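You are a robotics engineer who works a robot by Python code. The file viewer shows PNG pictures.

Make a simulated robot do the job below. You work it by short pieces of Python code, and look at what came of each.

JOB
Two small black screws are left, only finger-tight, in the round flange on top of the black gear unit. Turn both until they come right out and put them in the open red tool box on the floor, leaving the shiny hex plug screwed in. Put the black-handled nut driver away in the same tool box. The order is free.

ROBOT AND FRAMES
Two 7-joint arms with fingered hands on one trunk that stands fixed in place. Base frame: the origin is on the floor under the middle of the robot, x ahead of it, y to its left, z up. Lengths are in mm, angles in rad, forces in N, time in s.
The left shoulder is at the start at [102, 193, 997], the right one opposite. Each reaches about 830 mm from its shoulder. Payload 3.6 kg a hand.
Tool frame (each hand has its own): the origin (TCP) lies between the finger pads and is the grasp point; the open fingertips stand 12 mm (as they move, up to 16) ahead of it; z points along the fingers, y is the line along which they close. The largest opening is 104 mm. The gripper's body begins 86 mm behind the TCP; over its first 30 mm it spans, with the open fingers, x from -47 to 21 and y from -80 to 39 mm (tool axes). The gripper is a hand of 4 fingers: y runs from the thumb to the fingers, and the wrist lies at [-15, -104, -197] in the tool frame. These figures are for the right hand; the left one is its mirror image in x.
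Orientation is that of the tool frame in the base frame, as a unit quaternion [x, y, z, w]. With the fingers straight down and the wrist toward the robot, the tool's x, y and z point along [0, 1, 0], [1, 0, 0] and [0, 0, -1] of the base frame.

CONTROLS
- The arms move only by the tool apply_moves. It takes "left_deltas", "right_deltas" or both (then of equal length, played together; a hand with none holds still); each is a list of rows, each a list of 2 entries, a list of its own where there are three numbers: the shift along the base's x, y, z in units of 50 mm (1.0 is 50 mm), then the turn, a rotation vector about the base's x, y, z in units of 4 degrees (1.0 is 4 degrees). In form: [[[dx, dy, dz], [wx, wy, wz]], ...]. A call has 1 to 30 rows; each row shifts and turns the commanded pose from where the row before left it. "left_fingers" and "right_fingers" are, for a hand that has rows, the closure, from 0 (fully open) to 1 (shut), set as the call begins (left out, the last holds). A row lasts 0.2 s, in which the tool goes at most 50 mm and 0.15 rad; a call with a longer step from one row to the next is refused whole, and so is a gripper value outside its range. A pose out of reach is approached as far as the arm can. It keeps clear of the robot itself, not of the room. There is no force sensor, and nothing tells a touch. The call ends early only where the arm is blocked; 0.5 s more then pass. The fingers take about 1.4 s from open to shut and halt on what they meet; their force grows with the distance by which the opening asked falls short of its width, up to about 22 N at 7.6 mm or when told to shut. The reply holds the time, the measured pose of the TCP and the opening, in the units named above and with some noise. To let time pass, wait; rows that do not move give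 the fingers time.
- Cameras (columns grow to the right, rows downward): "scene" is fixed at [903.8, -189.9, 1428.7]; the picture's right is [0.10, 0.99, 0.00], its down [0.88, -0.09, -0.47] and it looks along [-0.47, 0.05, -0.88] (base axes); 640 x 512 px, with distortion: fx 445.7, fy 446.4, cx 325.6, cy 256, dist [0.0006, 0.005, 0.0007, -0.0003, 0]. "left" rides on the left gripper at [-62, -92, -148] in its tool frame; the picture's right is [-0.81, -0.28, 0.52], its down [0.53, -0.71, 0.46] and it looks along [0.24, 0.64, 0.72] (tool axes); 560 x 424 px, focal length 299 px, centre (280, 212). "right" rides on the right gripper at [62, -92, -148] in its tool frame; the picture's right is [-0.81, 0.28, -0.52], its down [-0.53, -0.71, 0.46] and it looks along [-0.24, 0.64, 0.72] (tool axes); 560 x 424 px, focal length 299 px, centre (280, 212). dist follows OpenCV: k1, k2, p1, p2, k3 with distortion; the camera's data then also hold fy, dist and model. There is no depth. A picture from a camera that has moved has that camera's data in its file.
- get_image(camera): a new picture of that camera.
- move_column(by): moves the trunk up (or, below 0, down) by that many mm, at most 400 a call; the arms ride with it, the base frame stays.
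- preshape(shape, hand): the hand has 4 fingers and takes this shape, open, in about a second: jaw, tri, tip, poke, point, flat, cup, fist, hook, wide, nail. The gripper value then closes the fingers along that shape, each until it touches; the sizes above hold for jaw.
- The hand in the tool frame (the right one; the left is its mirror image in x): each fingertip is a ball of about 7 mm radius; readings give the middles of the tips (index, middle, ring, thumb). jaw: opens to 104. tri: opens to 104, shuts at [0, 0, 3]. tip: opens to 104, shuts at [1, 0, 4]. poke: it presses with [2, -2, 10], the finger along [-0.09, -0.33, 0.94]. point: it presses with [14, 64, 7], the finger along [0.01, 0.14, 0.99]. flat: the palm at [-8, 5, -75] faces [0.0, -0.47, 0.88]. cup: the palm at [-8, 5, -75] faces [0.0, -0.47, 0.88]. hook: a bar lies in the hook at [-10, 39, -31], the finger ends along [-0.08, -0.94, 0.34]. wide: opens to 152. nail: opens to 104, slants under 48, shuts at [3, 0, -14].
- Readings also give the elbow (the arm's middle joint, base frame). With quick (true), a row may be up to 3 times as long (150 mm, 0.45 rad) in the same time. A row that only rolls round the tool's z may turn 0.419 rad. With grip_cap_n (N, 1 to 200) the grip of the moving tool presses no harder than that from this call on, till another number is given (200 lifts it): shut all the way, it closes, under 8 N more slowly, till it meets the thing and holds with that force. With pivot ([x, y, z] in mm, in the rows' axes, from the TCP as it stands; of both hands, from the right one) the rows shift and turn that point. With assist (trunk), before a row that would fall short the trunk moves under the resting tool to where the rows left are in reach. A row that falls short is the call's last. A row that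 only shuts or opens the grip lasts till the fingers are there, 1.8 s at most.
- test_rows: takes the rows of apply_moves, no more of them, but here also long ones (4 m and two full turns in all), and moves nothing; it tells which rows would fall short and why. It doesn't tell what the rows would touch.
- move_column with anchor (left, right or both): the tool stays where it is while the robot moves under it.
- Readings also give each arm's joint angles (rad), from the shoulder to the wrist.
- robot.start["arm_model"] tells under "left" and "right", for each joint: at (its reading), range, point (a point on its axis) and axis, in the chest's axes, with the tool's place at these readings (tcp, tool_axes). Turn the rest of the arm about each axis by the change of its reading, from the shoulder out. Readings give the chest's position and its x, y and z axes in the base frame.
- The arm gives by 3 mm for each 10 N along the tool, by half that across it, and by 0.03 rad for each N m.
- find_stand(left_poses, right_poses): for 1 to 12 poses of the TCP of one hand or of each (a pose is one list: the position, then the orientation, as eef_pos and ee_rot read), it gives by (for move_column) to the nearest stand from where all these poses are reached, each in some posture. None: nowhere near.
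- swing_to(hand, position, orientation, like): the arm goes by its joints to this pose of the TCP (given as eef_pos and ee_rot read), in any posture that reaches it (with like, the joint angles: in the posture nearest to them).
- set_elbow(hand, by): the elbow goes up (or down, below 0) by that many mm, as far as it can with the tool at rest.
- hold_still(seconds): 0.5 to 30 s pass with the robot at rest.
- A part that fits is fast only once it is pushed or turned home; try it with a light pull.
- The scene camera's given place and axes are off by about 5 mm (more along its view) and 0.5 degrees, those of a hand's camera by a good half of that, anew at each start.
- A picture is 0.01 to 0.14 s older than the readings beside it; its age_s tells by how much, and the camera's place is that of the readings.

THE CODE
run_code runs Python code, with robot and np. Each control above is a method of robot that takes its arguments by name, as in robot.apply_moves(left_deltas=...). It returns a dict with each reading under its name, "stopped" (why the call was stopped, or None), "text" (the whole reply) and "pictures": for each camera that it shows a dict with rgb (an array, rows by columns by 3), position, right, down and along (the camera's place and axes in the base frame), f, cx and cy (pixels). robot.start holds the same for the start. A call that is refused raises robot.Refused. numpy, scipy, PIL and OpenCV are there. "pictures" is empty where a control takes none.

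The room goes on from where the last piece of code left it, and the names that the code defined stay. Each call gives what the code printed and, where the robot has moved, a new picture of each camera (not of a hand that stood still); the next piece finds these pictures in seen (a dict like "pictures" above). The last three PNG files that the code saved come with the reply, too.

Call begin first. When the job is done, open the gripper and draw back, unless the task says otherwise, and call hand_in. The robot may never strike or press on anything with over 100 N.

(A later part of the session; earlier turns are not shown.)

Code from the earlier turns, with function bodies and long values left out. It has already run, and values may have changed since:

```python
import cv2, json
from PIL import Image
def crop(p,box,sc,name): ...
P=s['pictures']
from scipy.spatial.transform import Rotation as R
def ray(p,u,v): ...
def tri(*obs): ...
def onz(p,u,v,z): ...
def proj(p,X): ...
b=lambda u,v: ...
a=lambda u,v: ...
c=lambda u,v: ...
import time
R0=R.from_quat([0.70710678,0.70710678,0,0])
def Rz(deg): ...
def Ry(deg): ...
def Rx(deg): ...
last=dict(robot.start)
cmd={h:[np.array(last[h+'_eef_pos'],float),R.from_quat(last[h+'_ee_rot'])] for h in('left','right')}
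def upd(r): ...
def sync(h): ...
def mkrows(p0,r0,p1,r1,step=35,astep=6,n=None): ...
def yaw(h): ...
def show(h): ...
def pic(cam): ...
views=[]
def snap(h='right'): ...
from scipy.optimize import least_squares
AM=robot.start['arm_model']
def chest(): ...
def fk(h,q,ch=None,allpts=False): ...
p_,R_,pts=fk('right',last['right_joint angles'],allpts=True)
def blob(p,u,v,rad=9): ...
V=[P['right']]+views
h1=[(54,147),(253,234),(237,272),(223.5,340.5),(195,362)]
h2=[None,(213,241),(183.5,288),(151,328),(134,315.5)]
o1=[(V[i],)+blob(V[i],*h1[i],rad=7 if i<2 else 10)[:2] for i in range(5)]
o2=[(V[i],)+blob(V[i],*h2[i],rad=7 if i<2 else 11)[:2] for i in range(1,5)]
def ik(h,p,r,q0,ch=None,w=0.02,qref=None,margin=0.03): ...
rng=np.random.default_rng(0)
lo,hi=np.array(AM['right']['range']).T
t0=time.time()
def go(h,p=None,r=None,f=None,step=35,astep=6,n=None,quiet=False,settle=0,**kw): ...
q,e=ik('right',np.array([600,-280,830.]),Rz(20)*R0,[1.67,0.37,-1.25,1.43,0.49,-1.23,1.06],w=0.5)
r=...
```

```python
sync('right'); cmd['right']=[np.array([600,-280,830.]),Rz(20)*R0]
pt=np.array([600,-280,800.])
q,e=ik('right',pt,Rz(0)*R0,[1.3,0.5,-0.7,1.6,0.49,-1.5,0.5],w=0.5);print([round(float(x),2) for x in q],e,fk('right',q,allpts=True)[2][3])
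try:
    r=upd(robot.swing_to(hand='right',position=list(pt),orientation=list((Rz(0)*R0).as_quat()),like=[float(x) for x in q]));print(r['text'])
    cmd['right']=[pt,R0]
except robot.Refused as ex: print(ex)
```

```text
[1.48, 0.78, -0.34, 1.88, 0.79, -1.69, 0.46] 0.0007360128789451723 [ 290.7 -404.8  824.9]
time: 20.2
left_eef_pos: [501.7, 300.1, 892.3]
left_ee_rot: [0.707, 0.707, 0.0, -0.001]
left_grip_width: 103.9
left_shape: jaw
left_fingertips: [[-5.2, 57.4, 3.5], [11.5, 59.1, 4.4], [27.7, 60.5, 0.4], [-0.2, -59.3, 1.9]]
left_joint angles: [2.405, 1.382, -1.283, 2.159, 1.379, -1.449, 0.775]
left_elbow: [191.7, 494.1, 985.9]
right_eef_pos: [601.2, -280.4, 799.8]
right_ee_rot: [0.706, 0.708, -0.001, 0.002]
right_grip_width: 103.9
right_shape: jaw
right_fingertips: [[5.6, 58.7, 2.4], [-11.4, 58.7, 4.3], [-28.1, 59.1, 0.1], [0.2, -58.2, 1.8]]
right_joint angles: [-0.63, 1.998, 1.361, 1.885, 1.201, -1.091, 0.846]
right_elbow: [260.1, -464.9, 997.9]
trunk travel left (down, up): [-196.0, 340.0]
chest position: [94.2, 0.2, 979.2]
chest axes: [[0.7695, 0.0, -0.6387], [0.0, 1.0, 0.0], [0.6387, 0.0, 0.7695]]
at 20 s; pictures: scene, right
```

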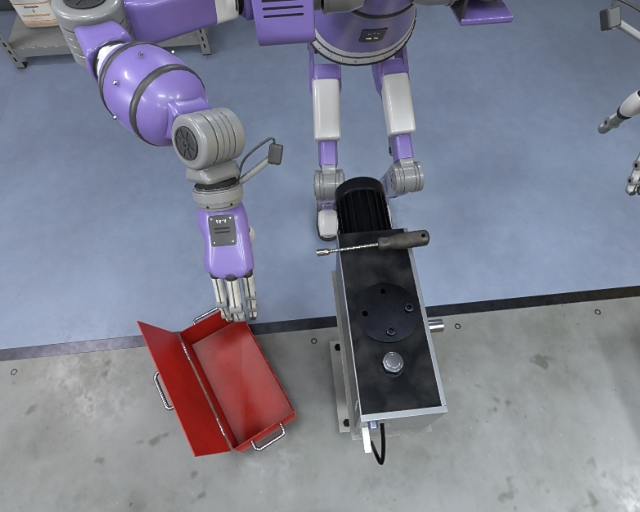

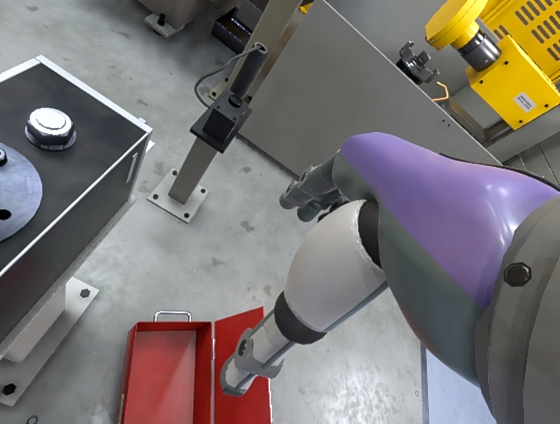

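```python
def qs(q): return [round(float(x),2) for x in q]
def simj(h,qa,qb,n=8):
    for s_ in np.linspace(0,1,n+1):
        q=np.array(qa)*(1-s_)+np.array(qb)*s_; p,RR,pts=fk(h,q,allpts=True)
        print(qs(q),p,np.round(RR[:,2],2),pts[3])
qa=last['right_joint angles']
simj('right',qa,[1.48, 0.78, -0.34, 1.88, 0.79, -1.69, 0.46])
print()
simj('right',qa,[0.5, 1.75, 0.3, 1.88, 1.2, -1.1, 0.8],4)
simj('right',[0.5, 1.75, 0.3, 1.88, 1.2, -1.1, 0.8],[1.0, 1.1, -0.1, 1.88, 1.1, -1.4, 0.7],4)
```

```text
[-0.63, 2.0, 1.36, 1.89, 1.2, -1.09, 0.85] [ 600.4 -279.5  800. ] [ 0. -0. -1.] [ 261.6 -464.5  998.7]
[-0.37, 1.85, 1.15, 1.88, 1.15, -1.17, 0.8] [ 581.6 -383.9  830.1] [ 0.  -0.1 -1. ] [ 211.7 -485.4 1010.1]
[-0.1, 1.69, 0.94, 1.88, 1.1, -1.24, 0.75] [ 545.9 -463.5  840.9] [ 0.  -0.2 -1. ] [ 165.7 -499.1  997.2]
[0.16, 1.54, 0.72, 1.88, 1.05, -1.32, 0.7] [ 510.7 -509.7  827.7] [-0.  -0.1 -1. ] [ 133.6 -504.8  964.1]
[0.42, 1.39, 0.51, 1.88, 1.0, -1.39, 0.65] [ 492.2 -519.2  798.1] [-0.  -0.1 -1. ] [ 122.9 -501.8  918.9]
[0.69, 1.24, 0.3, 1.88, 0.94, -1.47, 0.6] [ 498.3 -493.6  767.3] [-0.1 -0.  -1. ] [ 137.1 -489.9  872.1]
[0.95, 1.08, 0.09, 1.88, 0.89, -1.54, 0.56] [ 526.4 -439.2  751.7] [-0.1  0.1 -1. ] [ 174.6 -469.4  835.1]
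[1.22, 0.93, -0.13, 1.88, 0.84, -1.62, 0.51] [ 565.2 -364.7  761.8] [-0.1  0.1 -1. ] [ 229.1 -440.7  817.3]
[1.48, 0.78, -0.34, 1.88, 0.79, -1.69, 0.46] [ 600.6 -280.1  799.5] [-0.  0. -1.] [ 291.  -404.9  824.5]

[-0.63, 2.0, 1.36, 1.89, 1.2, -1.09, 0.85] [ 600.4 -279.5  800. ] [ 0. -0. -1.] [ 261.6 -464.5  998.7]
[-0.35, 1.94, 1.1, 1.88, 1.2, -1.09, 0.83] [ 594.8 -338.4  826.5] [ 0.  -0.1 -1. ] [ 233.4 -474.5 1023.6]
[-0.07, 1.87, 0.83, 1.88, 1.2, -1.1, 0.82] [ 580.9 -392.3  846.6] [ 0.1 -0.1 -1. ] [ 202.1 -483.7 1035.5]
[0.22, 1.81, 0.57, 1.88, 1.2, -1.1, 0.81] [ 562.8 -435.8  856.9] [ 0.1 -0.1 -1. ] [ 172.6 -491.6 1034.9]
[0.5, 1.75, 0.3, 1.88, 1.2, -1.1, 0.8] [ 546.1 -464.7  856.6] [ 0.1 -0.1 -1. ] [ 149.3 -497.8 1024. ]
[0.5, 1.75, 0.3, 1.88, 1.2, -1.1, 0.8] [ 546.1 -464.7  856.6] [ 0.1 -0.1 -1. ] [ 149.3 -497.8 1024. ]
[0.62, 1.59, 0.2, 1.88, 1.17, -1.18, 0.78] [ 528.6 -470.5  818.4] [ 0. -0. -1.] [ 138.9 -504.2  975.5]
[0.75, 1.43, 0.1, 1.88, 1.15, -1.25, 0.75] [ 521.3 -452.9  779. ] [-0.   0.1 -1. ] [ 141.  -501.5  925.7]
[0.88, 1.26, -0.0, 1.88, 1.12, -1.32, 0.72] [ 523.8 -414.5  745.2] [-0.1  0.2 -1. ] [ 155.4 -489.7  878.6]
[1.0, 1.1, -0.1, 1.88, 1.1, -1.4, 0.7] [ 533.2 -358.9  722.4] [-0.1  0.3 -0.9] [ 180.8 -469.1  837.8]
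at 20 s; pictures: none, as the robot has not moved
```

```python
def swingq(h,q):
    p,RR=fk(h,q); r_=R.from_matrix(RR)
    res=upd(robot.swing_to(hand=h,position=[float(x) for x in p],orientation=[float(x) for x in r_.as_quat()],like=[float(x) for x in q]))
    cmd[h]=[p,r_]; show(h); return res
r=swingq('right',[0.6, 1.29, 0.38, 1.88, 0.97, -1.44, 0.62])
if last['right_joint angles'][1]<1.57:
    q,e=ik('right',np.array([600,-280,780.]),R0,[1.5,0.7,-0.5,1.8,0.7,-1.6,0.5],w=0.5)
    r=swingq('right',q)
print(r['text'])
```

```text
right t 23.0 pos [ 493.8 -505.3  780.2] cmd [ 494.2 -506.1  780.7] rerr [ 0.   0.2 -0.2] yaw -27.2 w 103.9 q [-0.4, 1.49, 1.15, 1.88, 1.11, -1.2, 0.76] elb [ 114.  -503.3  959.6]
right t 26.5 pos [ 599.6 -279.7  779.8] cmd [ 600. -280.  780.] rerr [ 0.  -0.2  0.1] yaw 0.1 w 103.9 q [1.43, 0.81, -0.37, 1.89, 0.78, -1.62, 0.48] elb [ 279.4 -411.5  821.7]
time: 26.5
left_eef_pos: [501.6, 300.1, 892.3]
left_ee_rot: [0.707, 0.707, 0.0, -0.001]
left_grip_width: 103.9
left_shape: jaw
left_fingertips: [[-5.2, 57.4, 3.5], [11.5, 59.1, 4.4], [27.7, 60.5, 0.4], [-0.2, -59.3, 1.9]]
left_joint angles: [2.342, 1.381, -1.229, 2.161, 1.367, -1.45, 0.773]
left_elbow: [191.7, 494.1, 985.9]
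right_eef_pos: [599.6, -279.7, 779.8]
right_ee_rot: [0.707, 0.708, 0.001, 0.001]
right_grip_width: 103.9
right_shape: jaw
right_fingertips: [[5.6, 58.7, 2.4], [-11.4, 58.7, 4.3], [-28.1, 59.1, 0.1], [0.2, -58.2, 1.8]]
right_joint angles: [1.426, 0.806, -0.368, 1.888, 0.78, -1.618, 0.48]
right_elbow: [279.4, -411.5, 821.7]
trunk travel left (down, up): [-199.0, 337.0]
chest position: [92.6, 0.8, 983.1]
chest axes: [[0.7715, -0.0001, -0.6362], [0.0, 1.0, -0.0001], [0.6362, 0.0001, 0.7715]]
at 27 s; pictures: scene, right
```

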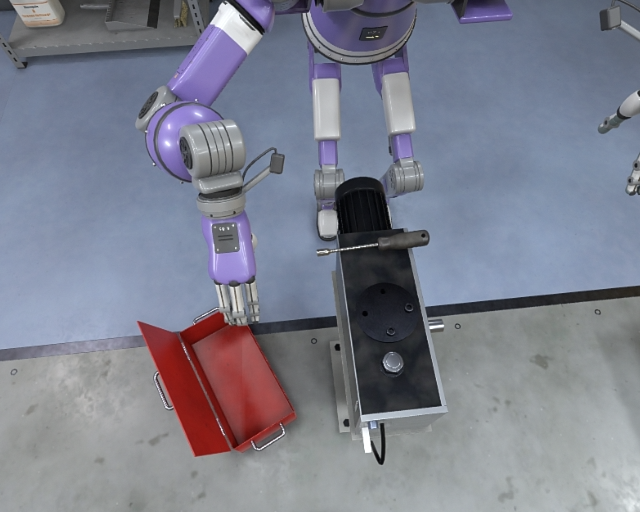

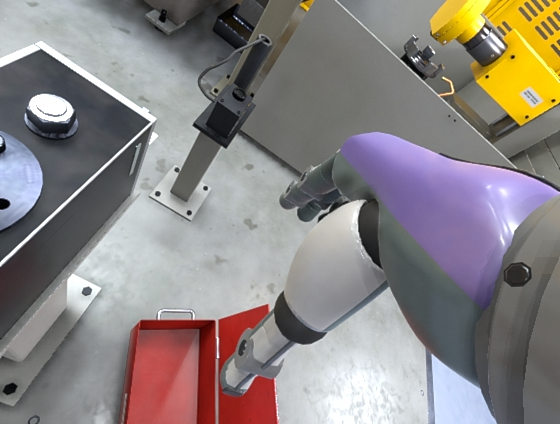

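```python
def test(h,wps,step=35,astep=6):
    p0,r0=cmd[h]; rows=[]
    for p,r in wps:
        rows+=mkrows(p0,r0,p,r,step,astep); p0,r0=np.array(p,float),r
    print(len(rows),'rows')
    return robot.test_rows(**{h+'_deltas':rows})['text']
go('right',[620,-50,720],R0,settle=2)
print(test('right',[([620,-50,720],Rz(120)*R0)]))
print(test('right',[([620,-50,720],Rz(-120)*R0)]))
print(last['text'])
```

```text
right t 28.5 pos [620.6 -49.8 720.3] cmd [620. -50. 720.] rerr [0. 0. 0.] yaw 0.0 w 103.9 q [1.52, 0.29, -0.77, 1.73, 0.35, -1.67, 0.79] elb [ 349.9 -262.3  788.9]
20 rows
every row is in reach
right fingertips at the last pose, as now bent (base frame): [[586.0, -2.0, 717.0], [600.0, 7.0, 716.0], [615.0, 15.0, 720.0], [650.0, -101.0, 718.0]]
20 rows
every row is in reach
right fingertips at the last pose, as now bent (base frame): [[596.0, -103.0, 717.0], [581.0, -95.0, 716.0], [567.0, -87.0, 720.0], [650.0, 1.0, 718.0]]
time: 28.5
left_eef_pos: [501.6, 300.2, 892.4]
left_ee_rot: [0.707, 0.707, 0.0, -0.001]
left_grip_width: 103.9
left_shape: jaw
left_fingertips: [[-5.2, 57.4, 3.5], [11.5, 59.1, 4.4], [27.7, 60.5, 0.4], [-0.2, -59.3, 1.9]]
left_joint angles: [2.325, 1.386, -1.248, 2.164, 1.349, -1.428, 0.778]
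left_elbow: [191.4, 491.0, 994.0]
right_eef_pos: [620.6, -49.8, 720.3]
right_ee_rot: [0.707, 0.707, 0.0, 0.0]
right_grip_width: 103.9
right_shape: jaw
right_fingertips: [[5.6, 58.7, 2.4], [-11.4, 58.7, 4.3], [-28.1, 59.1, 0.1], [0.2, -58.2, 1.8]]
right_joint angles: [1.524, 0.29, -0.773, 1.73, 0.346, -1.665, 0.789]
right_elbow: [349.9, -262.3, 788.9]
right joints allow a turn about the tool's z of: [0.698, -2.269]
trunk travel left (down, up): [-207.0, 329.0]
chest position: [91.1, 0.1, 990.6]
chest axes: [[0.7761, 0.0, -0.6305], [-0.0001, 1.0, 0.0], [0.6305, 0.0001, 0.7761]]
at 29 s; pictures: scene, right
```

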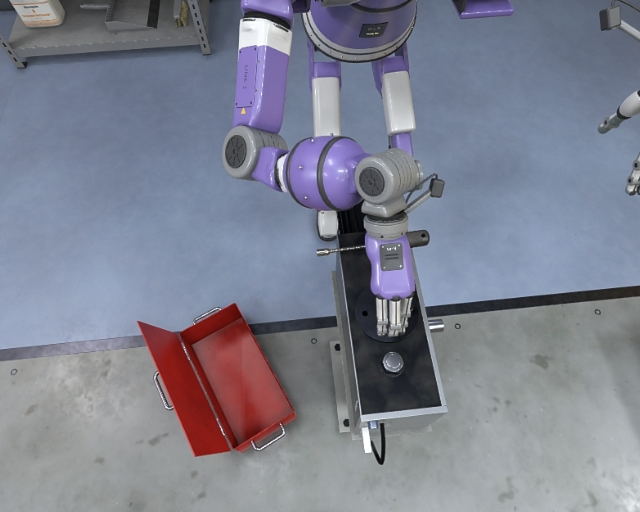

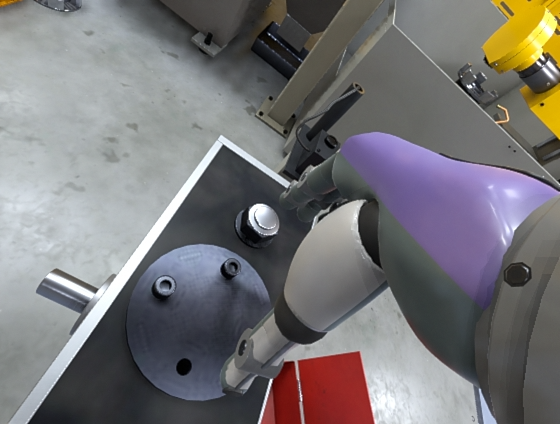

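```python
views=[]
def snap(h='right'):
    upd(robot.hold_still(seconds=0.6))
    r=robot.get_image(camera=h); p=dict(r['pictures'][h]); 
    p['tcp']=np.array(last[h+'_eef_pos'],float); p['rot']=R.from_quat(last[h+'_ee_rot']); p['hand']=h
    p['tips']=np.array(last[h+'_fingertips'])
    views.append(p); return p
FC=np.array([610,-44,624.])
for rot,off in [(Rz(-40),(35,30,80)),(Rz(0),(35,30,70)),(Rz(45),(35,30,80)),(Rz(90),(35,30,80)),(Rz(45)*Ry(-25),(35,30,80)),(Rz(20)*Rx(-20),(35,30,90)),(Rz(20)*Rx(15),(35,30,90))]:
    rr=rot*R0
    go('right',FC-rr.apply(off),rr); snap()
ims=[v['rgb'][120:424,0:330] for v in views]+[np.zeros((304,330,3),np.uint8)]
Image.fromarray(np.vstack([np.hstack(ims[:4]),np.hstack(ims[4:])])).save('a.png')
for v in views: print(v['rot'].inv().apply(v['position']-v['tcp']))
```

```text
right t 30.4 pos [564.9 -50.9 704.3] cmd [564.5 -51.5 704. ] rerr [-0.  -0.3 -0.1] yaw -40.1 w 103.9 q [1.76, 0.32, -1.25, 1.76, 0.49, -2.01, 1.8] elb [ 380.6 -260.5  851.4]
right t 32.7 pos [580.9 -79.  694.5] cmd [580. -79. 694.] rerr [-0.2 -0.1  0. ] yaw 0.0 w 103.9 q [1.76, 0.62, -1.28, 1.9, 0.6, -1.45, 1.2] elb [ 348.4 -349.7  871. ]
right t 35.3 pos [615.  -89.1 704.4] cmd [613.5 -90.  704. ] rerr [ 0.1 -0.  -0. ] yaw 45.0 w 103.9 q [1.87, 0.72, -1.3, 1.63, 1.23, -0.96, 0.1] elb [ 343.7 -378.6  898.3]
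right t 37.9 pos [645.1 -72.2 703.9] cmd [645. -74. 704.] rerr [ 0.3  0.2 -0.1] yaw 89.9 w 103.9 q [1.93, 0.39, -1.18, 0.93, 1.77, -1.32, -1.16] elb [ 388.6 -286.5  904. ]
right t 40.8 pos [ 591.9 -110.7  683.1] cmd [ 591.6 -111.9  683.8] rerr [-0.1  0.2  0.2] yaw 45.2 w 103.9 q [1.42, 0.93, -1.06, 1.8, 1.14, -0.42, -0.05] elb [ 253.8 -425.4  854.5]
right t 43.4 pos [585.1 -57.3 720.5] cmd [582.5 -56.2 720.5] rerr [ 0.  -0.3  0.1] yaw 20.1 w 103.9 q [1.61, 0.41, -1.08, 1.87, 0.36, -1.64, 0.62] elb [ 351.7 -295.   832.5]
right t 45.5 pos [ 601.7 -107.5  702.2] cmd [ 601.3 -107.9  701.9] rerr [-0.1 -0.1 -0. ] yaw 20.0 w 103.9 q [1.42, 0.66, -0.74, 1.72, 0.95, -1.18, 0.45] elb [ 294.1 -366.8  820.3]
[  61.7  -92.5 -148. ]
[  63.1  -92.8 -148.6]
[  62.9  -92.9 -147.6]
[  62.3  -91.  -148. ]
[  62.1  -92.3 -148.7]
[  63.7  -92.9 -149.6]
[  62.8  -91.6 -147.7]
at 46 s; pictures: scene, right, a.png
```

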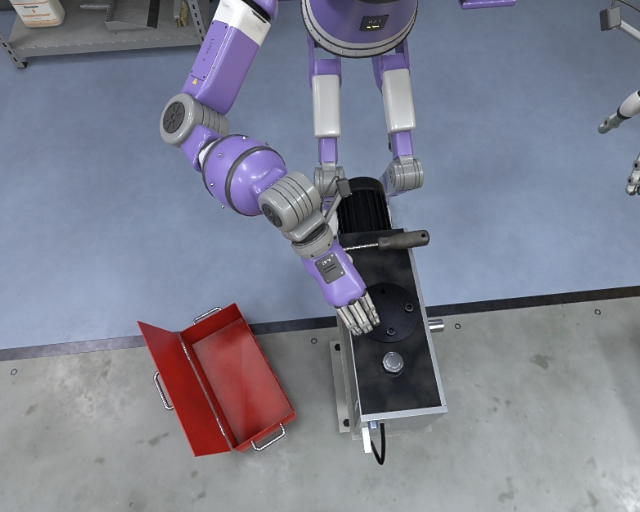

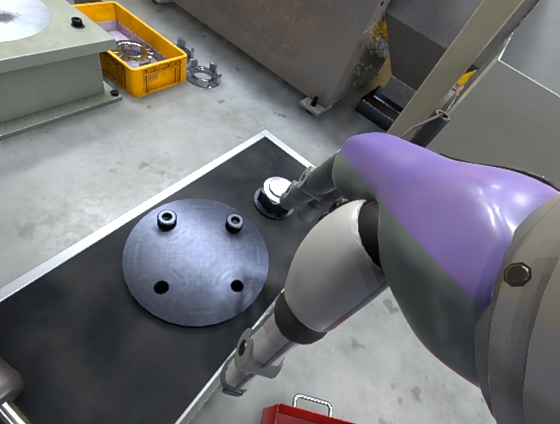

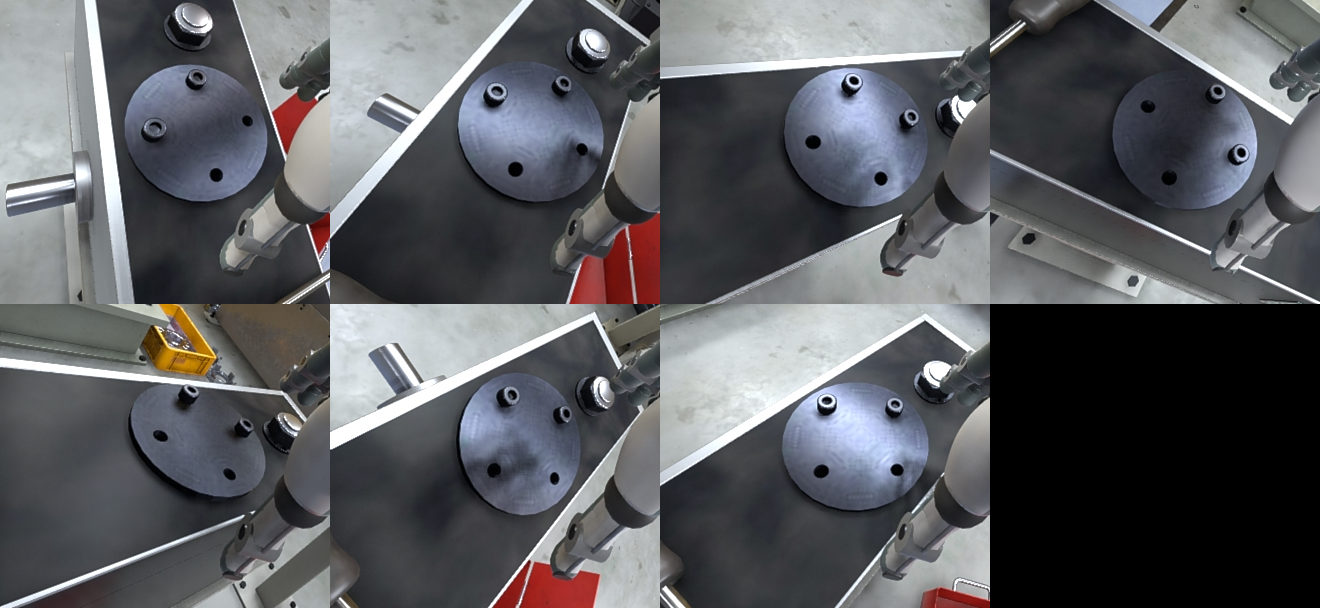

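```python
man={0:[(247,121),(216,175),(196,77),(153,129)],
1:[(582,149),(515,169),(563,84),(495,93)],
2:[(881,178),(813,142),(911,118),(852,82)],
3:[(1169,178),(1148,106),(1241,154),(1217,92)],
4:[(230,474),(160,436),(245,426),(190,393)],
5:[(555,478),(494,470),(564,414),(510,396)],
6:[(897,470),(821,471),(895,405),(827,402)]}
tiles=[]
obs=[]
for i,l in man.items():
    row=[]
    for j,(u,v) in enumerate(l):
        u-=330*(i%4); v=v-304*(i//4)+120
        if j<2: u,v,_=blob(views[i],u,v,rad=11)
        obs.append([i,j,u,v])
        u0,v0=int(round(u)),int(round(v))
        t=cv2.resize(views[i]['rgb'][v0-16:v0+17,u0-16:u0+17],None,fx=6,fy=6,interpolation=cv2.INTER_CUBIC)
        t=np.clip((t/255.)**0.7*255,0,255).astype(np.uint8)
        cv2.drawMarker(t,(int((u-u0+16.5)*6),int((v-v0+16.5)*6)),(255,0,0),cv2.MARKER_CROSS,10,1)
        row.append(t)
    tiles.append(np.vstack(row))
Image.fromarray(np.hstack(tiles)).save('a.png')
```

```text
at 46 s; pictures: a.png
```

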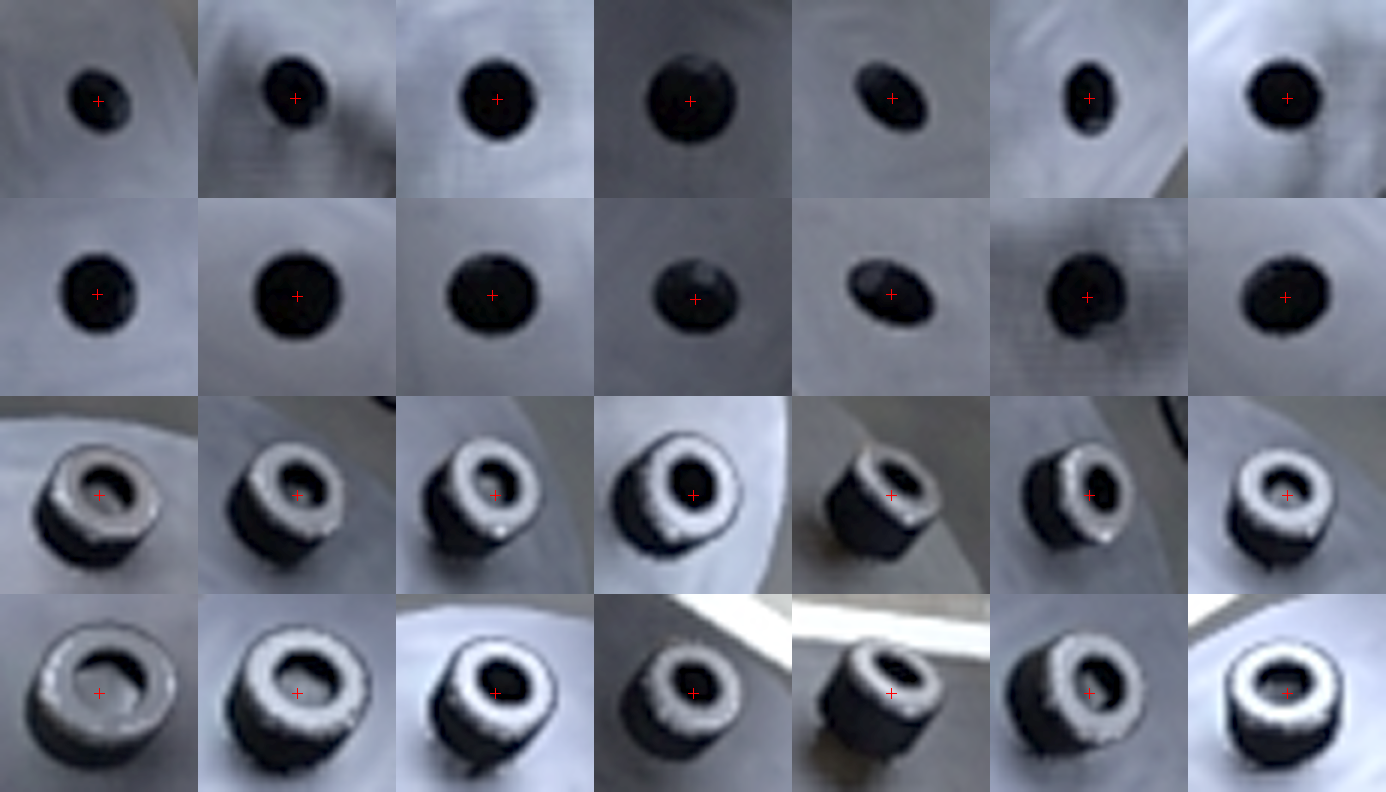

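```python
cor={2:[(7,-4),(1,-6),(-1,-9),(0,-10),(6,-12),(8,-3),(-2,-7)],3:[(10,-11),(8,-13),(7,-10),(0,-7),(4,-21),(4,-8),(-3,-10)]}
ob=[]
for i,j,u,v in obs:
    if j>=2: u+=cor[j][i][0]/6; v+=cor[j][i][1]/6
    ob.append((i,j,u,v))
def camR(p): return np.array([p['right'],p['down'],p['along']]).T
Rc_tool=R.from_matrix([v['rot'].inv().as_matrix()@camR(v) for v in views]).mean()
print([np.round(np.degrees((R.from_matrix(v['rot'].inv().as_matrix()@camR(v))*Rc_tool.inv()).as_rotvec()),2).tolist() for v in views])
def corr(p,x,mode=0):
    q=dict(p)
    if mode==0: C=camR(p);o=p['position']
    else: C=(p['rot']*Rc_tool).as_matrix();o=p['tcp']+p['rot'].apply([62,-92,-148])
    q['position']=o+C@x[:3];C=C@R.from_rotvec(np.radians(x[3:6])).as_matrix()
    q['right'],q['down'],q['along']=C.T;return q
for mode in (0,1):
    def f(x):
        X=x[6:].reshape(-1,3)
        return np.r_[np.concatenate([proj(corr(views[i],x,mode),X[j])-[u,v] for i,j,u,v in ob])/0.5,x[:3]/3,x[3:6]/0.3]
    s_=least_squares(f,np.r_[np.zeros(6),610,-84,624,569,-43,624,651,-43,634,611,-3,634])
    print(mode,np.round(s_.x[:6],2).tolist(),'\n',s_.x[6:].reshape(-1,3),'rms px',np.sqrt(np.mean((s_.fun[:-6]*.5)**2)))
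    print('sd',np.sqrt(np.diag(np.linalg.inv(s_.jac.T@s_.jac))))
    if mode==0: cal0=s_.x
    else: cal1=s_.x
```

```text
[[-0.19, -0.08, -0.01], [0.06, 0.09, -0.05], [-0.01, 0.04, 0.06], [0.06, -0.08, 0.09], [-0.1, -0.03, 0.02], [0.09, -0.03, -0.02], [0.11, 0.08, -0.11]]
0 [2.47, 0.11, -0.07, 0.03, 0.27, -0.12] 
 [[611.5 -87.  626.8]
 [570.  -45.4 626.8]
 [653.  -45.2 637. ]
 [611.4  -3.7 637.3]] rms px 0.3745864405362093
sd [1.2 1.1 2.6 0.2 0.2 0.3 0.3 0.5 0.5 0.5 0.3 0.5 0.5 0.3 0.6 0.3 0.5 0.5]
1 [3.38, -0.34, -3.79, -0.03, 0.27, 0.15] 
 [[611.7 -88.1 626.5]
 [569.8 -45.8 626.8]
 [654.1 -45.8 636.8]
 [612.   -3.6 637.2]] rms px 0.7437002427968316
sd [1.2 1.1 2.6 0.2 0.2 0.3 0.3 0.5 0.5 0.5 0.3 0.5 0.5 0.3 0.6 0.3 0.5 0.5]
at 46 s; pictures: none, as the robot has not moved
```

```python
CAL=cal0[:6]
def cs(h='right'):
    p=snap(h); return corr(p,CAL) if h=='right' else p
go('right',[470,-60,740],R0); d1=cs()
go('right',[500,-70,740],Rz(50)*R0); d2=cs()
crop(d1,(0,180,330,424),4,'a.png');crop(d2,(0,100,330,424),4,'b.png')
go('right',[560,-400,740],R0)
r=upd(robot.move_column(by=-100));print(r['text']);sync('left');sync('right')
```

```text
right t 47.6 pos [469.7 -60.9 740.1] cmd [470. -60. 740.] rerr [ 0.2 -0.5 -0.2] yaw -0.2 w 103.9 q [1.43, 0.52, -0.96, 2.33, 0.41, -1.93, 1.16] elb [ 310.1 -324.7  801.4]
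right t 50.4 pos [500.9 -68.6 739.8] cmd [500. -70. 740.] rerr [-0.1 -0.3  0.3] yaw 50.3 w 103.9 q [1.5, 0.74, -0.86, 2.11, 1.03, -1.31, 0.21] elb [ 296.  -388.   842.5]
right t 53.4 pos [ 560.5 -397.7  739.7] cmd [ 560. -400.  740.] rerr [0.1 0.2 0.2] yaw 0.2 w 103.9 q [1.24, 1.29, -0.56, 1.79, 1.11, -1.04, 0.41] elb [ 177.5 -486.3  922.1]
time: 55.1
left_eef_pos: [499.6, 300.3, 794.7]
left_ee_rot: [0.707, 0.708, 0.0, 0.001]
left_grip_width: 103.9
left_shape: jaw
left_fingertips: [[-5.2, 57.4, 3.5], [11.5, 59.1, 4.4], [27.7, 60.5, 0.4], [-0.2, -59.3, 1.9]]
left_joint angles: [1.733, 1.374, -0.487, 2.262, 1.321, -1.564, 0.771]
left_elbow: [210.2, 498.1, 861.2]
right_eef_pos: [559.5, -399.0, 641.1]
right_ee_rot: [0.706, 0.708, 0.0, 0.001]
right_grip_width: 103.9
right_shape: jaw
right_fingertips: [[5.6, 58.7, 2.4], [-11.4, 58.7, 4.3], [-28.1, 59.1, 0.1], [0.2, -58.2, 1.8]]
right_joint angles: [1.004, 1.349, -0.216, 1.918, 1.112, -1.07, 0.44]
right_elbow: [178.4, -495.0, 818.9]
trunk travel left (down, up): [-122.0, 414.0]
chest position: [119.3, -0.1, 896.9]
chest axes: [[0.7193, 0.0, -0.6947], [0.0, 1.0, 0.0], [0.6947, 0.0, 0.7193]]
at 55 s; pictures: scene, right, left, a.png, b.png
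```

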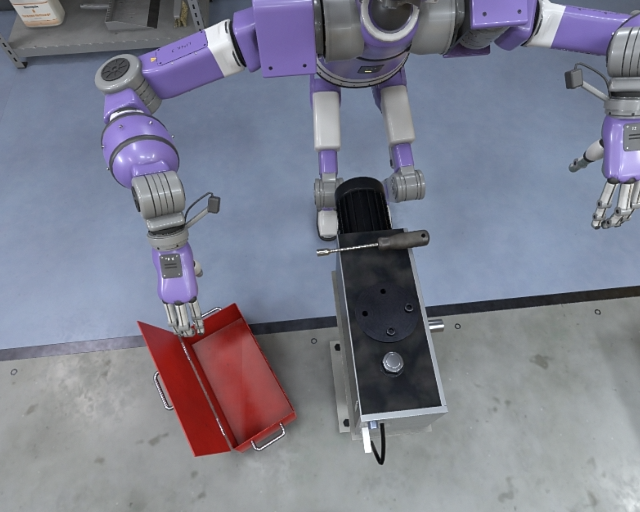

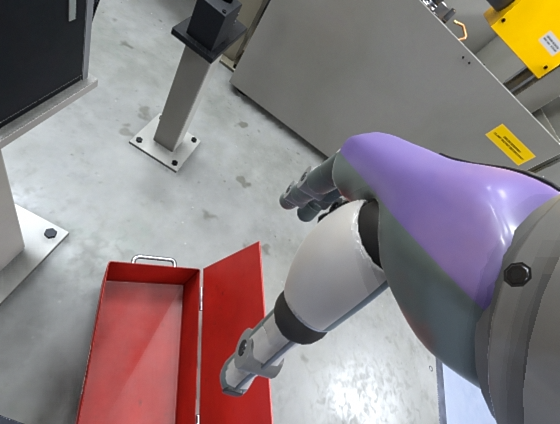

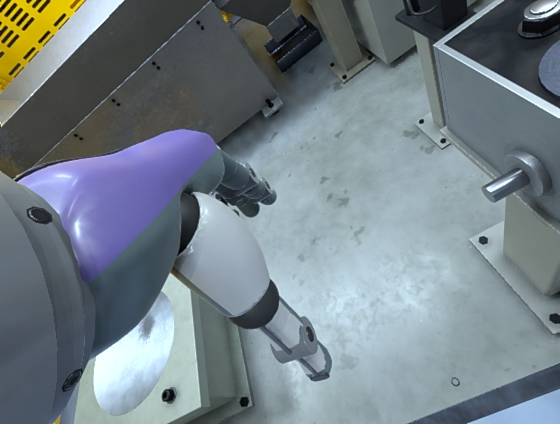

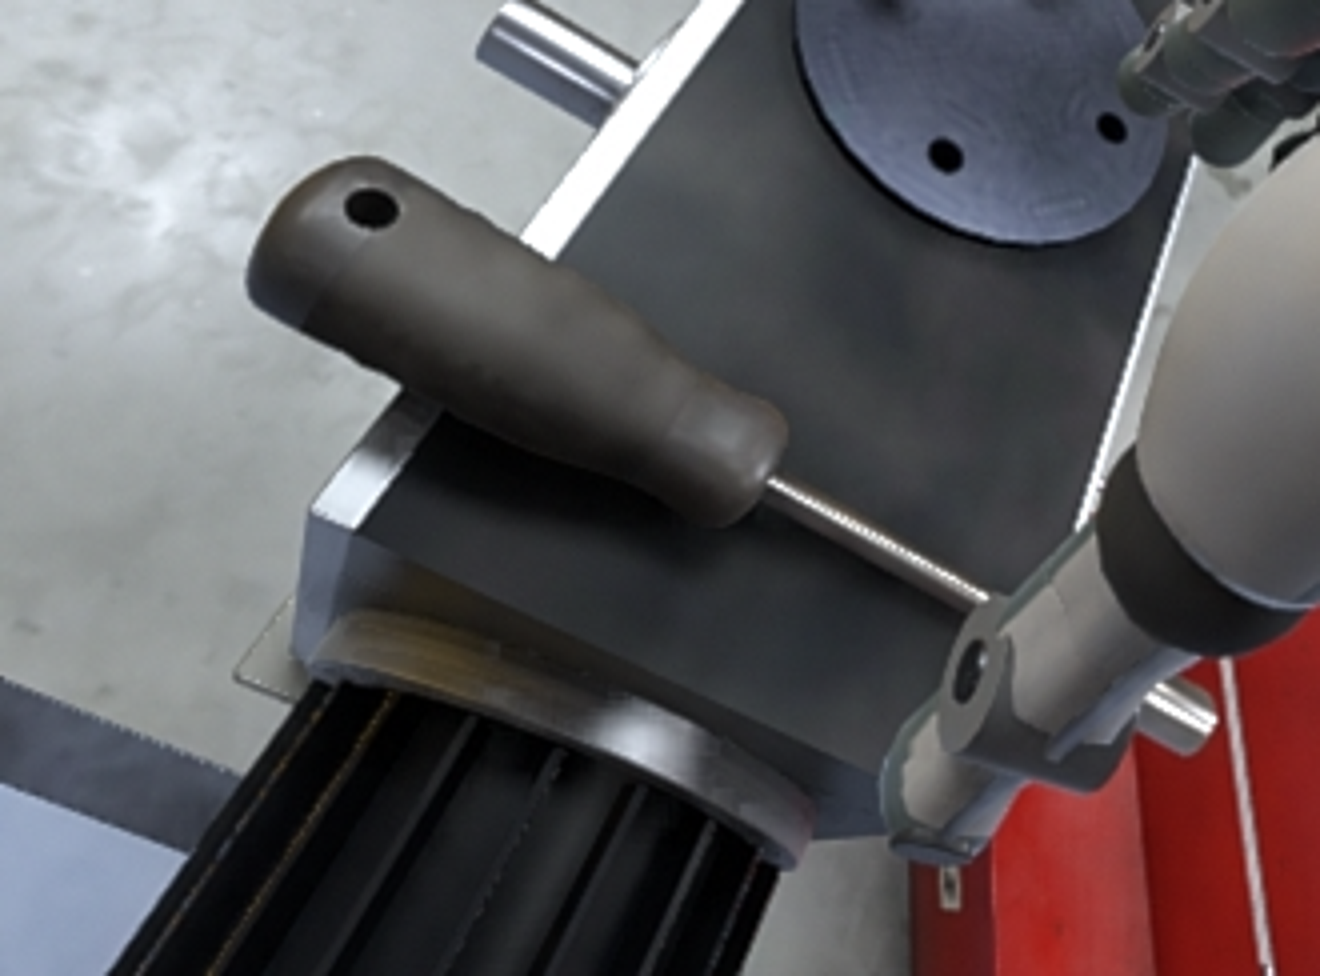

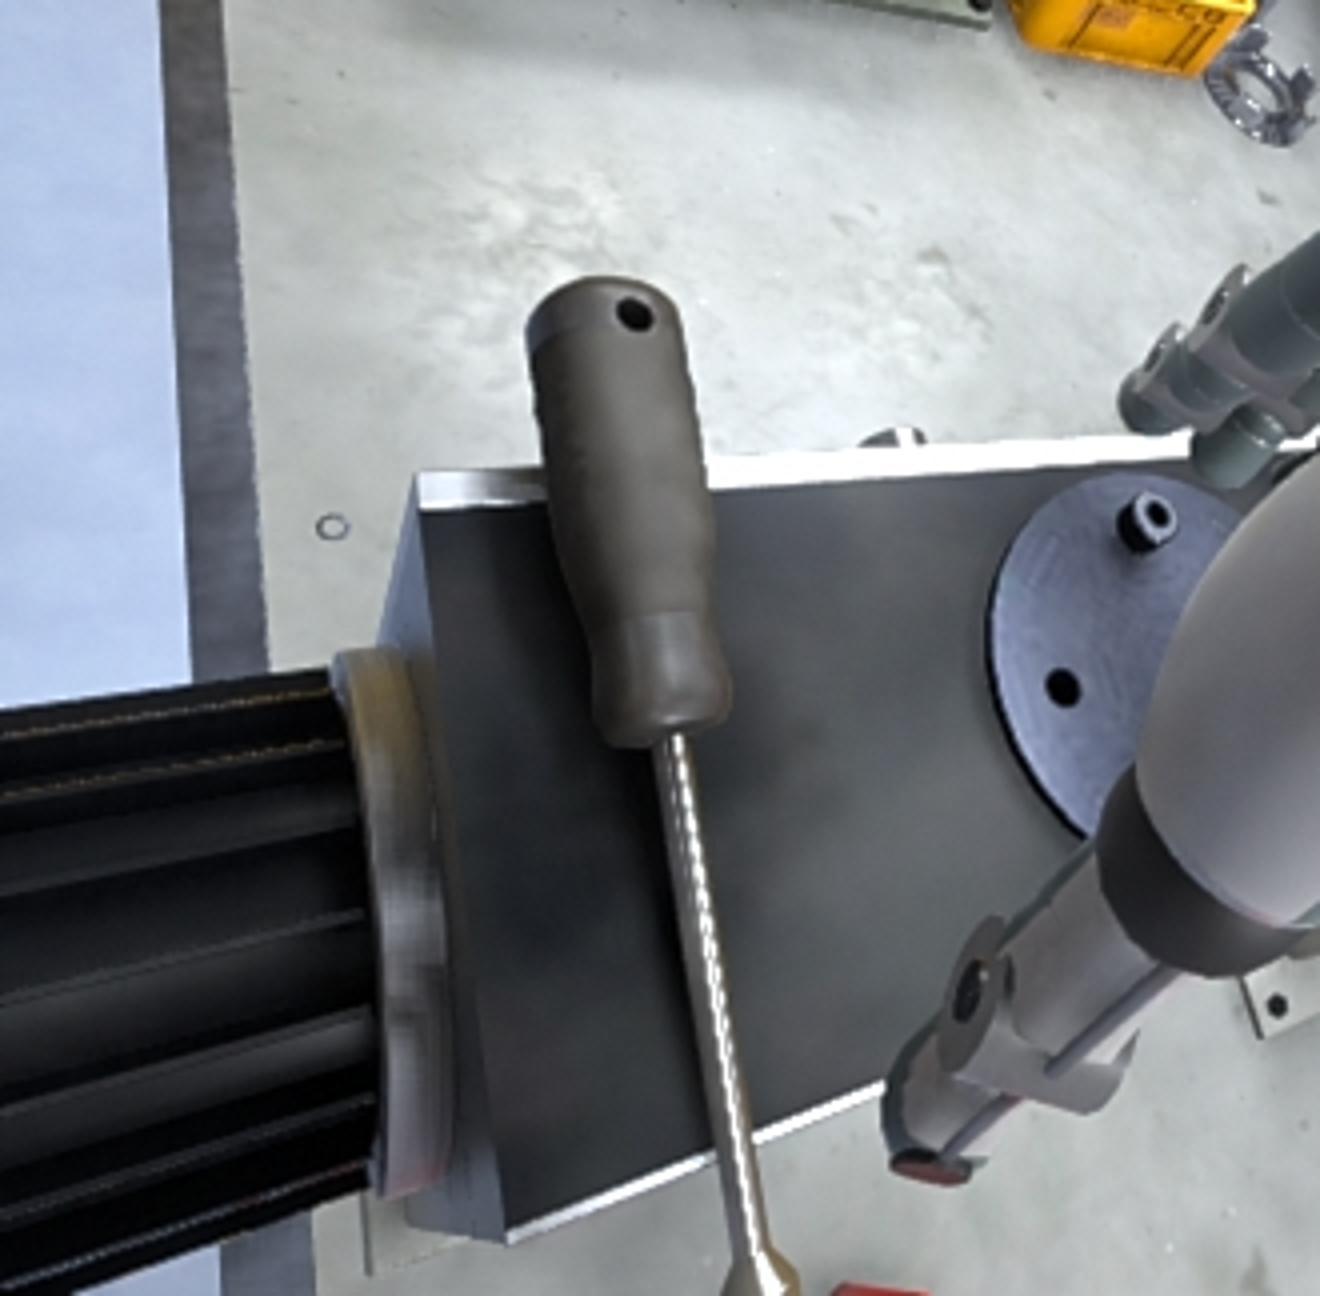

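```python
a=lambda u,v:(d1,u/4-.5,180+v/4-.5); b=lambda u,v:(d2,u/4-.5,100+v/4-.5)
print('hole',tri(a(372,207),b(633,314)))
print('neck',tri(a(765,487),b(670,735)))
print('corner',tri(a(358,531),b(420,512)))
print('h2',tri(a(945,156),b(1064,688)))
for z in (632,636,640):
    print(z,'sides d2',onz(*b(545,470),z),onz(*b(706,465),z),onz(*b(530,340),z),onz(*b(682,320),z),onz(*b(595,700),z),onz(*b(731,690),z),'shaft',onz(*b(742,1230),z))
    print(z,'sides d1',onz(*a(440,410),z),onz(*a(540,255),z),onz(*a(1205,738),z),onz(*a(975,600),z))
r=upd(robot.move_column(by=-120));sync('left');sync('right');print(r['text'])
chlow=chest()
```

```text
hole (array([472.3,  50.6, 653.2]), array([0.2, 0.2]))
neck (array([468.1, -40.3, 633.4]), array([0.8, 0.8]))
corner (array([431. ,  21.7, 617.4]), array([0., 0.]))
h2 (array([573.4, -44.6, 622.5]), array([0.1, 0.1]))
632 sides d2 [453.7  23.2 632. ] [488.7  22.4 632. ] [455.   56.5 632. ] [490.4  62.6 632. ] [456.  -29.7 632. ] [483.7 -32.4 632. ] shaft [ 465.7 -131.9  632. ]
632 sides d1 [452.5  21.7 632. ] [488.9  24.1 632. ] [ 463.2 -159.6  632. ] [467.  -93.9 632. ]
636 sides d2 [452.8  21.3 636. ] [487.2  20.4 636. ] [454.1  54.  636. ] [488.9  60.1 636. ] [455.1 -30.8 636. ] [482.3 -33.5 636. ] shaft [ 464.7 -131.4  636. ]
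636 sides d1 [451.4  21.4 636. ] [487.2  23.7 636. ] [ 461.9 -157.1  636. ] [465.7 -92.4 636. ]
640 sides d2 [451.9  19.4 640. ] [485.8  18.5 640. ] [453.2  51.6 640. ] [487.5  57.6 640. ] [454.1 -31.9 640. ] [480.9 -34.5 640. ] shaft [ 463.6 -130.9  640. ]
640 sides d1 [450.2  21.  640. ] [485.5  23.4 640. ] [ 460.5 -154.6  640. ] [464.3 -91.  640. ]
time: 57.2
left_eef_pos: [500.5, 299.1, 673.5]
left_ee_rot: [0.707, 0.708, 0.001, 0.001]
left_grip_width: 103.9
left_shape: jaw
left_fingertips: [[-5.2, 57.4, 3.5], [11.5, 59.1, 4.4], [27.7, 60.5, 0.4], [-0.2, -59.3, 1.9]]
left_joint angles: [1.323, 1.506, -0.077, 2.375, 1.356, -1.456, 0.815]
left_elbow: [200.1, 503.3, 770.7]
right_eef_pos: [560.5, -398.8, 520.8]
right_ee_rot: [0.706, 0.708, -0.003, -0.001]
right_grip_width: 103.9
right_shape: jaw
right_fingertips: [[5.6, 58.7, 2.4], [-11.4, 58.7, 4.3], [-28.1, 59.1, 0.1], [0.2, -58.2, 1.8]]
right_joint angles: [0.649, 1.386, 0.124, 2.004, 1.101, -1.011, 0.476]
right_elbow: [180.5, -500.7, 718.5]
trunk travel left (down, up): [-2.0, 534.0]
chest position: [148.3, -0.5, 791.7]
chest axes: [[0.6739, 0.0, -0.7389], [0.0, 1.0, 0.0], [0.7389, 0.0, 0.6739]]
at 57 s; pictures: scene, right, left
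```

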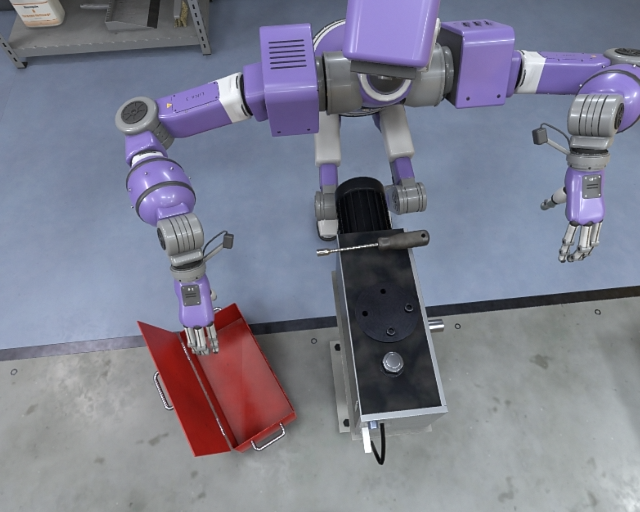

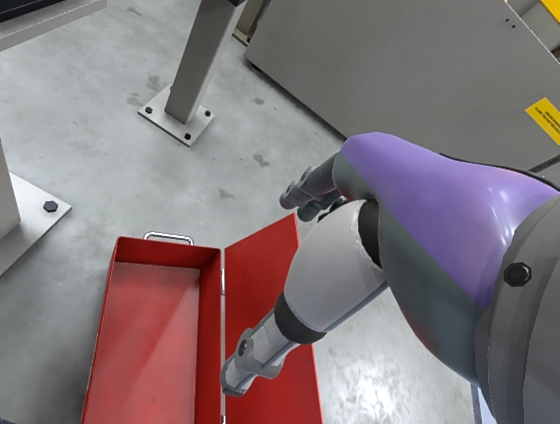

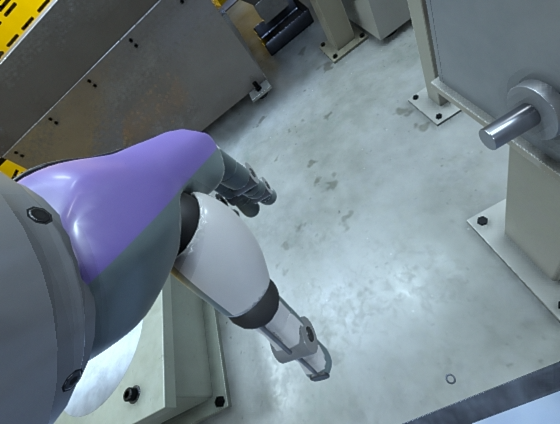

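```python
pb=corr(seen['right'],CAL)
crop(pb,(60,200,330,424),4,'a.png')
print(onz(pb,118,237,125),onz(pb,220,250,125),onz(pb,114,263,2),onz(pb,199,268,2))
BO=np.array([347,-420,0.]);BU=np.array([0.903,0.43,0]);BV=np.array([0.43,-0.903,0])
def bx(u,v,z): return BO+u*BU+v*BV+[0,0,z]
def tobox(p): return np.array([(p-BO)@BU,(p-BO)@BV,p[2]])
q0=np.array(last['right_joint angles'])
def lowest(u,v,rot):
    q=q0.copy();best=None
    for z in (300,200,150,120,100,90,80,75,70,65,60,55,50,45,40):
        q,e=ik('right',bx(u,v,z),rot,q,ch=chlow,w=0.3,margin=0.08)
        if e>0.7: break
        best=(z,qs(q))
    return best
for u,v,ps,t,tx in [(170,90,-65,20,0),(170,90,-65,0,0),(160,80,-55,20,0),(160,90,-55,25,0),(80,90,-55,0,0),(80,90,-45,0,0),(100,90,-45,0,0)]:
    rot=Rz(ps)*Rx(t)*Ry(tx)*R0
    print(u,v,ps,t,lowest(u,v,rot),'tip dz',rot.apply([-160,0,0])[2])
```

```text
[ 692.6 -261.3  125. ] [ 772.4 -431.3  125. ] [ 691.2 -270.     2. ] [ 771.9 -427.6    2. ]
170 90 -65 20 (90, [1.06, 0.24, 0.28, 0.51, -0.77, -0.18, 1.69]) tip dz -54.723222932106985
170 90 -65 0 (90, [1.33, 0.29, -0.52, 0.2, -0.36, -0.51, 1.82]) tip dz 0.0
160 80 -55 20 (80, [1.07, 0.3, 0.19, 0.39, -0.16, 0.01, 1.06]) tip dz -54.72322293210702
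160 90 -55 25 (90, [1.07, 0.39, -0.16, 0.35, 0.24, 0.1, 1.07]) tip dz -67.61892187851191
80 90 -55 0 (60, [1.03, 0.36, -0.1, 0.41, -0.64, -0.3, 1.64]) tip dz 0.0
80 90 -45 0 (60, [1.01, 0.34, 0.14, 0.41, -0.59, -0.14, 1.22]) tip dz 0.0
100 90 -45 0 (60, [1.14, 0.35, -0.09, 0.21, -1.11, -0.12, 1.93]) tip dz 0.0
at 57 s; pictures: a.png
```

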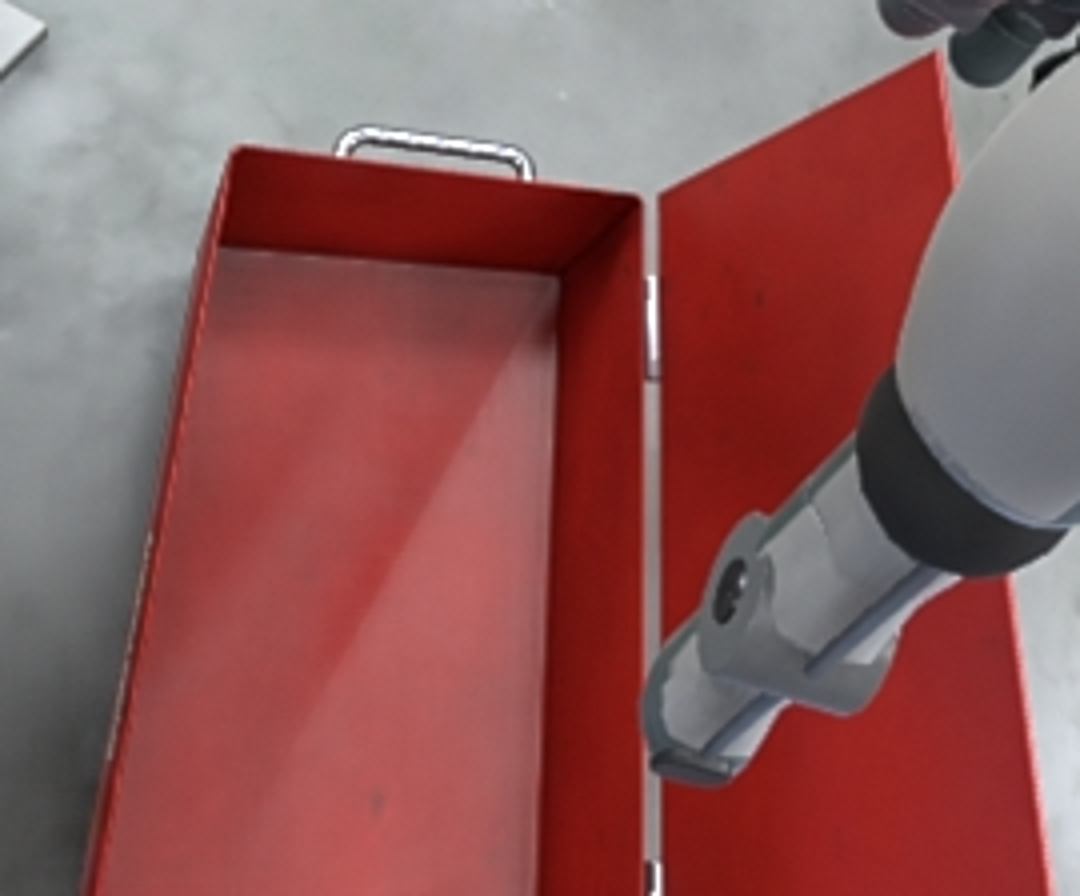

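```python
BO=np.array([349,-422,0.])
r=upd(robot.move_column(by=200));sync('left');sync('right');show('right');print(last['chest position'],last['trunk travel left (down, up)'])
go('right',[520,-300,760],R0)
go('right',[470,10,740],R0)
for sgn in (1,-1):
    tgt=178 if sgn>0 else -182
    q=np.array(last['right_joint angles'])
    for ps in np.linspace(0,tgt,10):
        q,e=ik('right',np.array([470,10,720.]),Rz(ps)*R0,q,w=2)
        print(round(ps),qs(q),round(e,1),fk('right',q,allpts=True)[2][3])
    print(test('right',[([470,10,720],Rz(tgt/2)*R0),([470,10,720],Rz(tgt)*R0),([470,10,640],Rz(tgt)*R0)],astep=8))
```

```text
right t 60.1 pos [ 559.9 -399.   719.7] cmd [ 559.9 -399.   719.7] rerr [0. 0. 0.] yaw -0.0 w 103.9 q [1.04, 1.18, -0.23, 1.81, 1.03, -1.18, 0.34] elb [ 178.4 -476.5  862.3]
[93.4, 0.5, 983.9] [-202.0, 334.0]
right t 61.4 pos [ 519.7 -300.3  761.5] cmd [ 520. -300.  760.] rerr [ 0.  -0.2  0. ] yaw 0.0 w 103.9 q [1.13, 1.14, -0.28, 2.18, 0.93, -1.45, 0.66] elb [ 192.6 -473.8  856.4]
right t 63.7 pos [470.6   9.5 741.5] cmd [470.  10. 740.] rerr [-0.2 -0.1  0. ] yaw 0.0 w 103.9 q [1.8, 0.37, -1.26, 2.22, 0.6, -1.95, 1.48] elb [ 383.2 -280.   847. ]
0 [1.76, 0.38, -1.31, 2.21, 0.55, -1.9, 1.48] 0.0 [ 375.8 -283.   837.4]
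20 [1.78, 0.51, -1.29, 2.24, 0.64, -1.62, 1.18] 0.0 [ 365.7 -320.3  848.1]
40 [1.79, 0.61, -1.28, 2.21, 0.8, -1.36, 0.82] 0.0 [ 355.1 -348.   858.6]
59 [1.81, 0.66, -1.26, 2.13, 1.06, -1.17, 0.37] 0.0 [ 350.  -361.   866.4]
79 [1.81, 0.64, -1.22, 2.0, 1.35, -1.14, -0.13] 0.0 [ 352.7 -357.2  866.7]
99 [1.81, 0.57, -1.18, 1.84, 1.59, -1.24, -0.59] 0.0 [ 362.7 -339.3  863.9]
119 [1.84, 0.48, -1.17, 1.68, 1.75, -1.42, -0.97] 0.0 [ 376.9 -312.1  864.8]
138 [1.88, 0.37, -1.19, 1.52, 1.83, -1.61, -1.3] 0.0 [ 391.2 -279.8  870.6]
158 [1.92, 0.26, -1.23, 1.38, 1.85, -1.8, -1.6] 0.0 [ 402.5 -245.9  879.7]
178 [1.96, 0.16, -1.29, 1.28, 1.84, -1.96, -1.89] 0.0 [ 409.4 -214.4  889.6]
27 rows
every row is in reach
right fingertips at the last pose, as now bent (base frame): [[412.0, 6.0, 637.0], [411.0, 23.0, 636.0], [412.0, 40.0, 640.0], [529.0, 8.0, 638.0]]
0 [1.76, 0.38, -1.31, 2.21, 0.55, -1.9, 1.48] 0.0 [ 375.8 -283.   837.4]
-20 [2.02, 0.29, -1.55, 2.11, 0.78, -1.98, 2.02] 0.0 [ 407.  -254.2  901.6]
-40 [2.21, 0.17, -1.71, 1.97, 1.07, -1.98, 2.45] 0.0 [ 419.8 -218.3  952.3]
-61 [2.28, 0.08, -1.77, 1.81, 1.32, -1.98, 2.76] 0.0 [ 421.5 -189.5  974.9]
-81 [2.31, 0.02, -1.8, 1.61, 1.53, -1.98, 2.97] 7.8 [ 420.5 -169.7  982.8]
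-101 [2.81, -0.32, -2.44, 1.48, 2.35, -1.42, 2.97] 0.1 [ 367.4  -76.5 1105. ]
-121 [2.76, -0.33, -2.54, 1.27, 2.6, -1.52, 2.97] 30.4 [ 374.4  -77.  1091. ]
-142 [2.35, -0.37, -2.54, 0.5, 2.55, -1.98, 2.97] 85.1 [393.8 -63.9 974.3]
-162 [2.18, -0.32, -2.54, 0.22, 2.58, -1.98, 2.97] 137.5 [395.7 -77.6 924.9]
-182 [2.07, -0.24, -2.54, 0.06, 2.68, -1.98, 2.97] 198.2 [ 397.7 -102.6  893.8]
27 rows
right hand would fall short: row 16, 17, 18, 19, 20, 21, 22, 23, 24, 25, 26 (row 16: joint 2, 3, 7 at its end (1 is at the shoulder); short by 2.0 mm and 0.07 rad; another posture of the arm reaches the last pose; with assist the robot looks for a place from which the rows are in reach)
right fingertips at the last pose, as now bent (base frame): [[412.0, 6.0, 637.0], [411.0, 23.0, 636.0], [412.0, 40.0, 640.0], [529.0, 8.0, 638.0]]
at 64 s; pictures: scene, right, left
```

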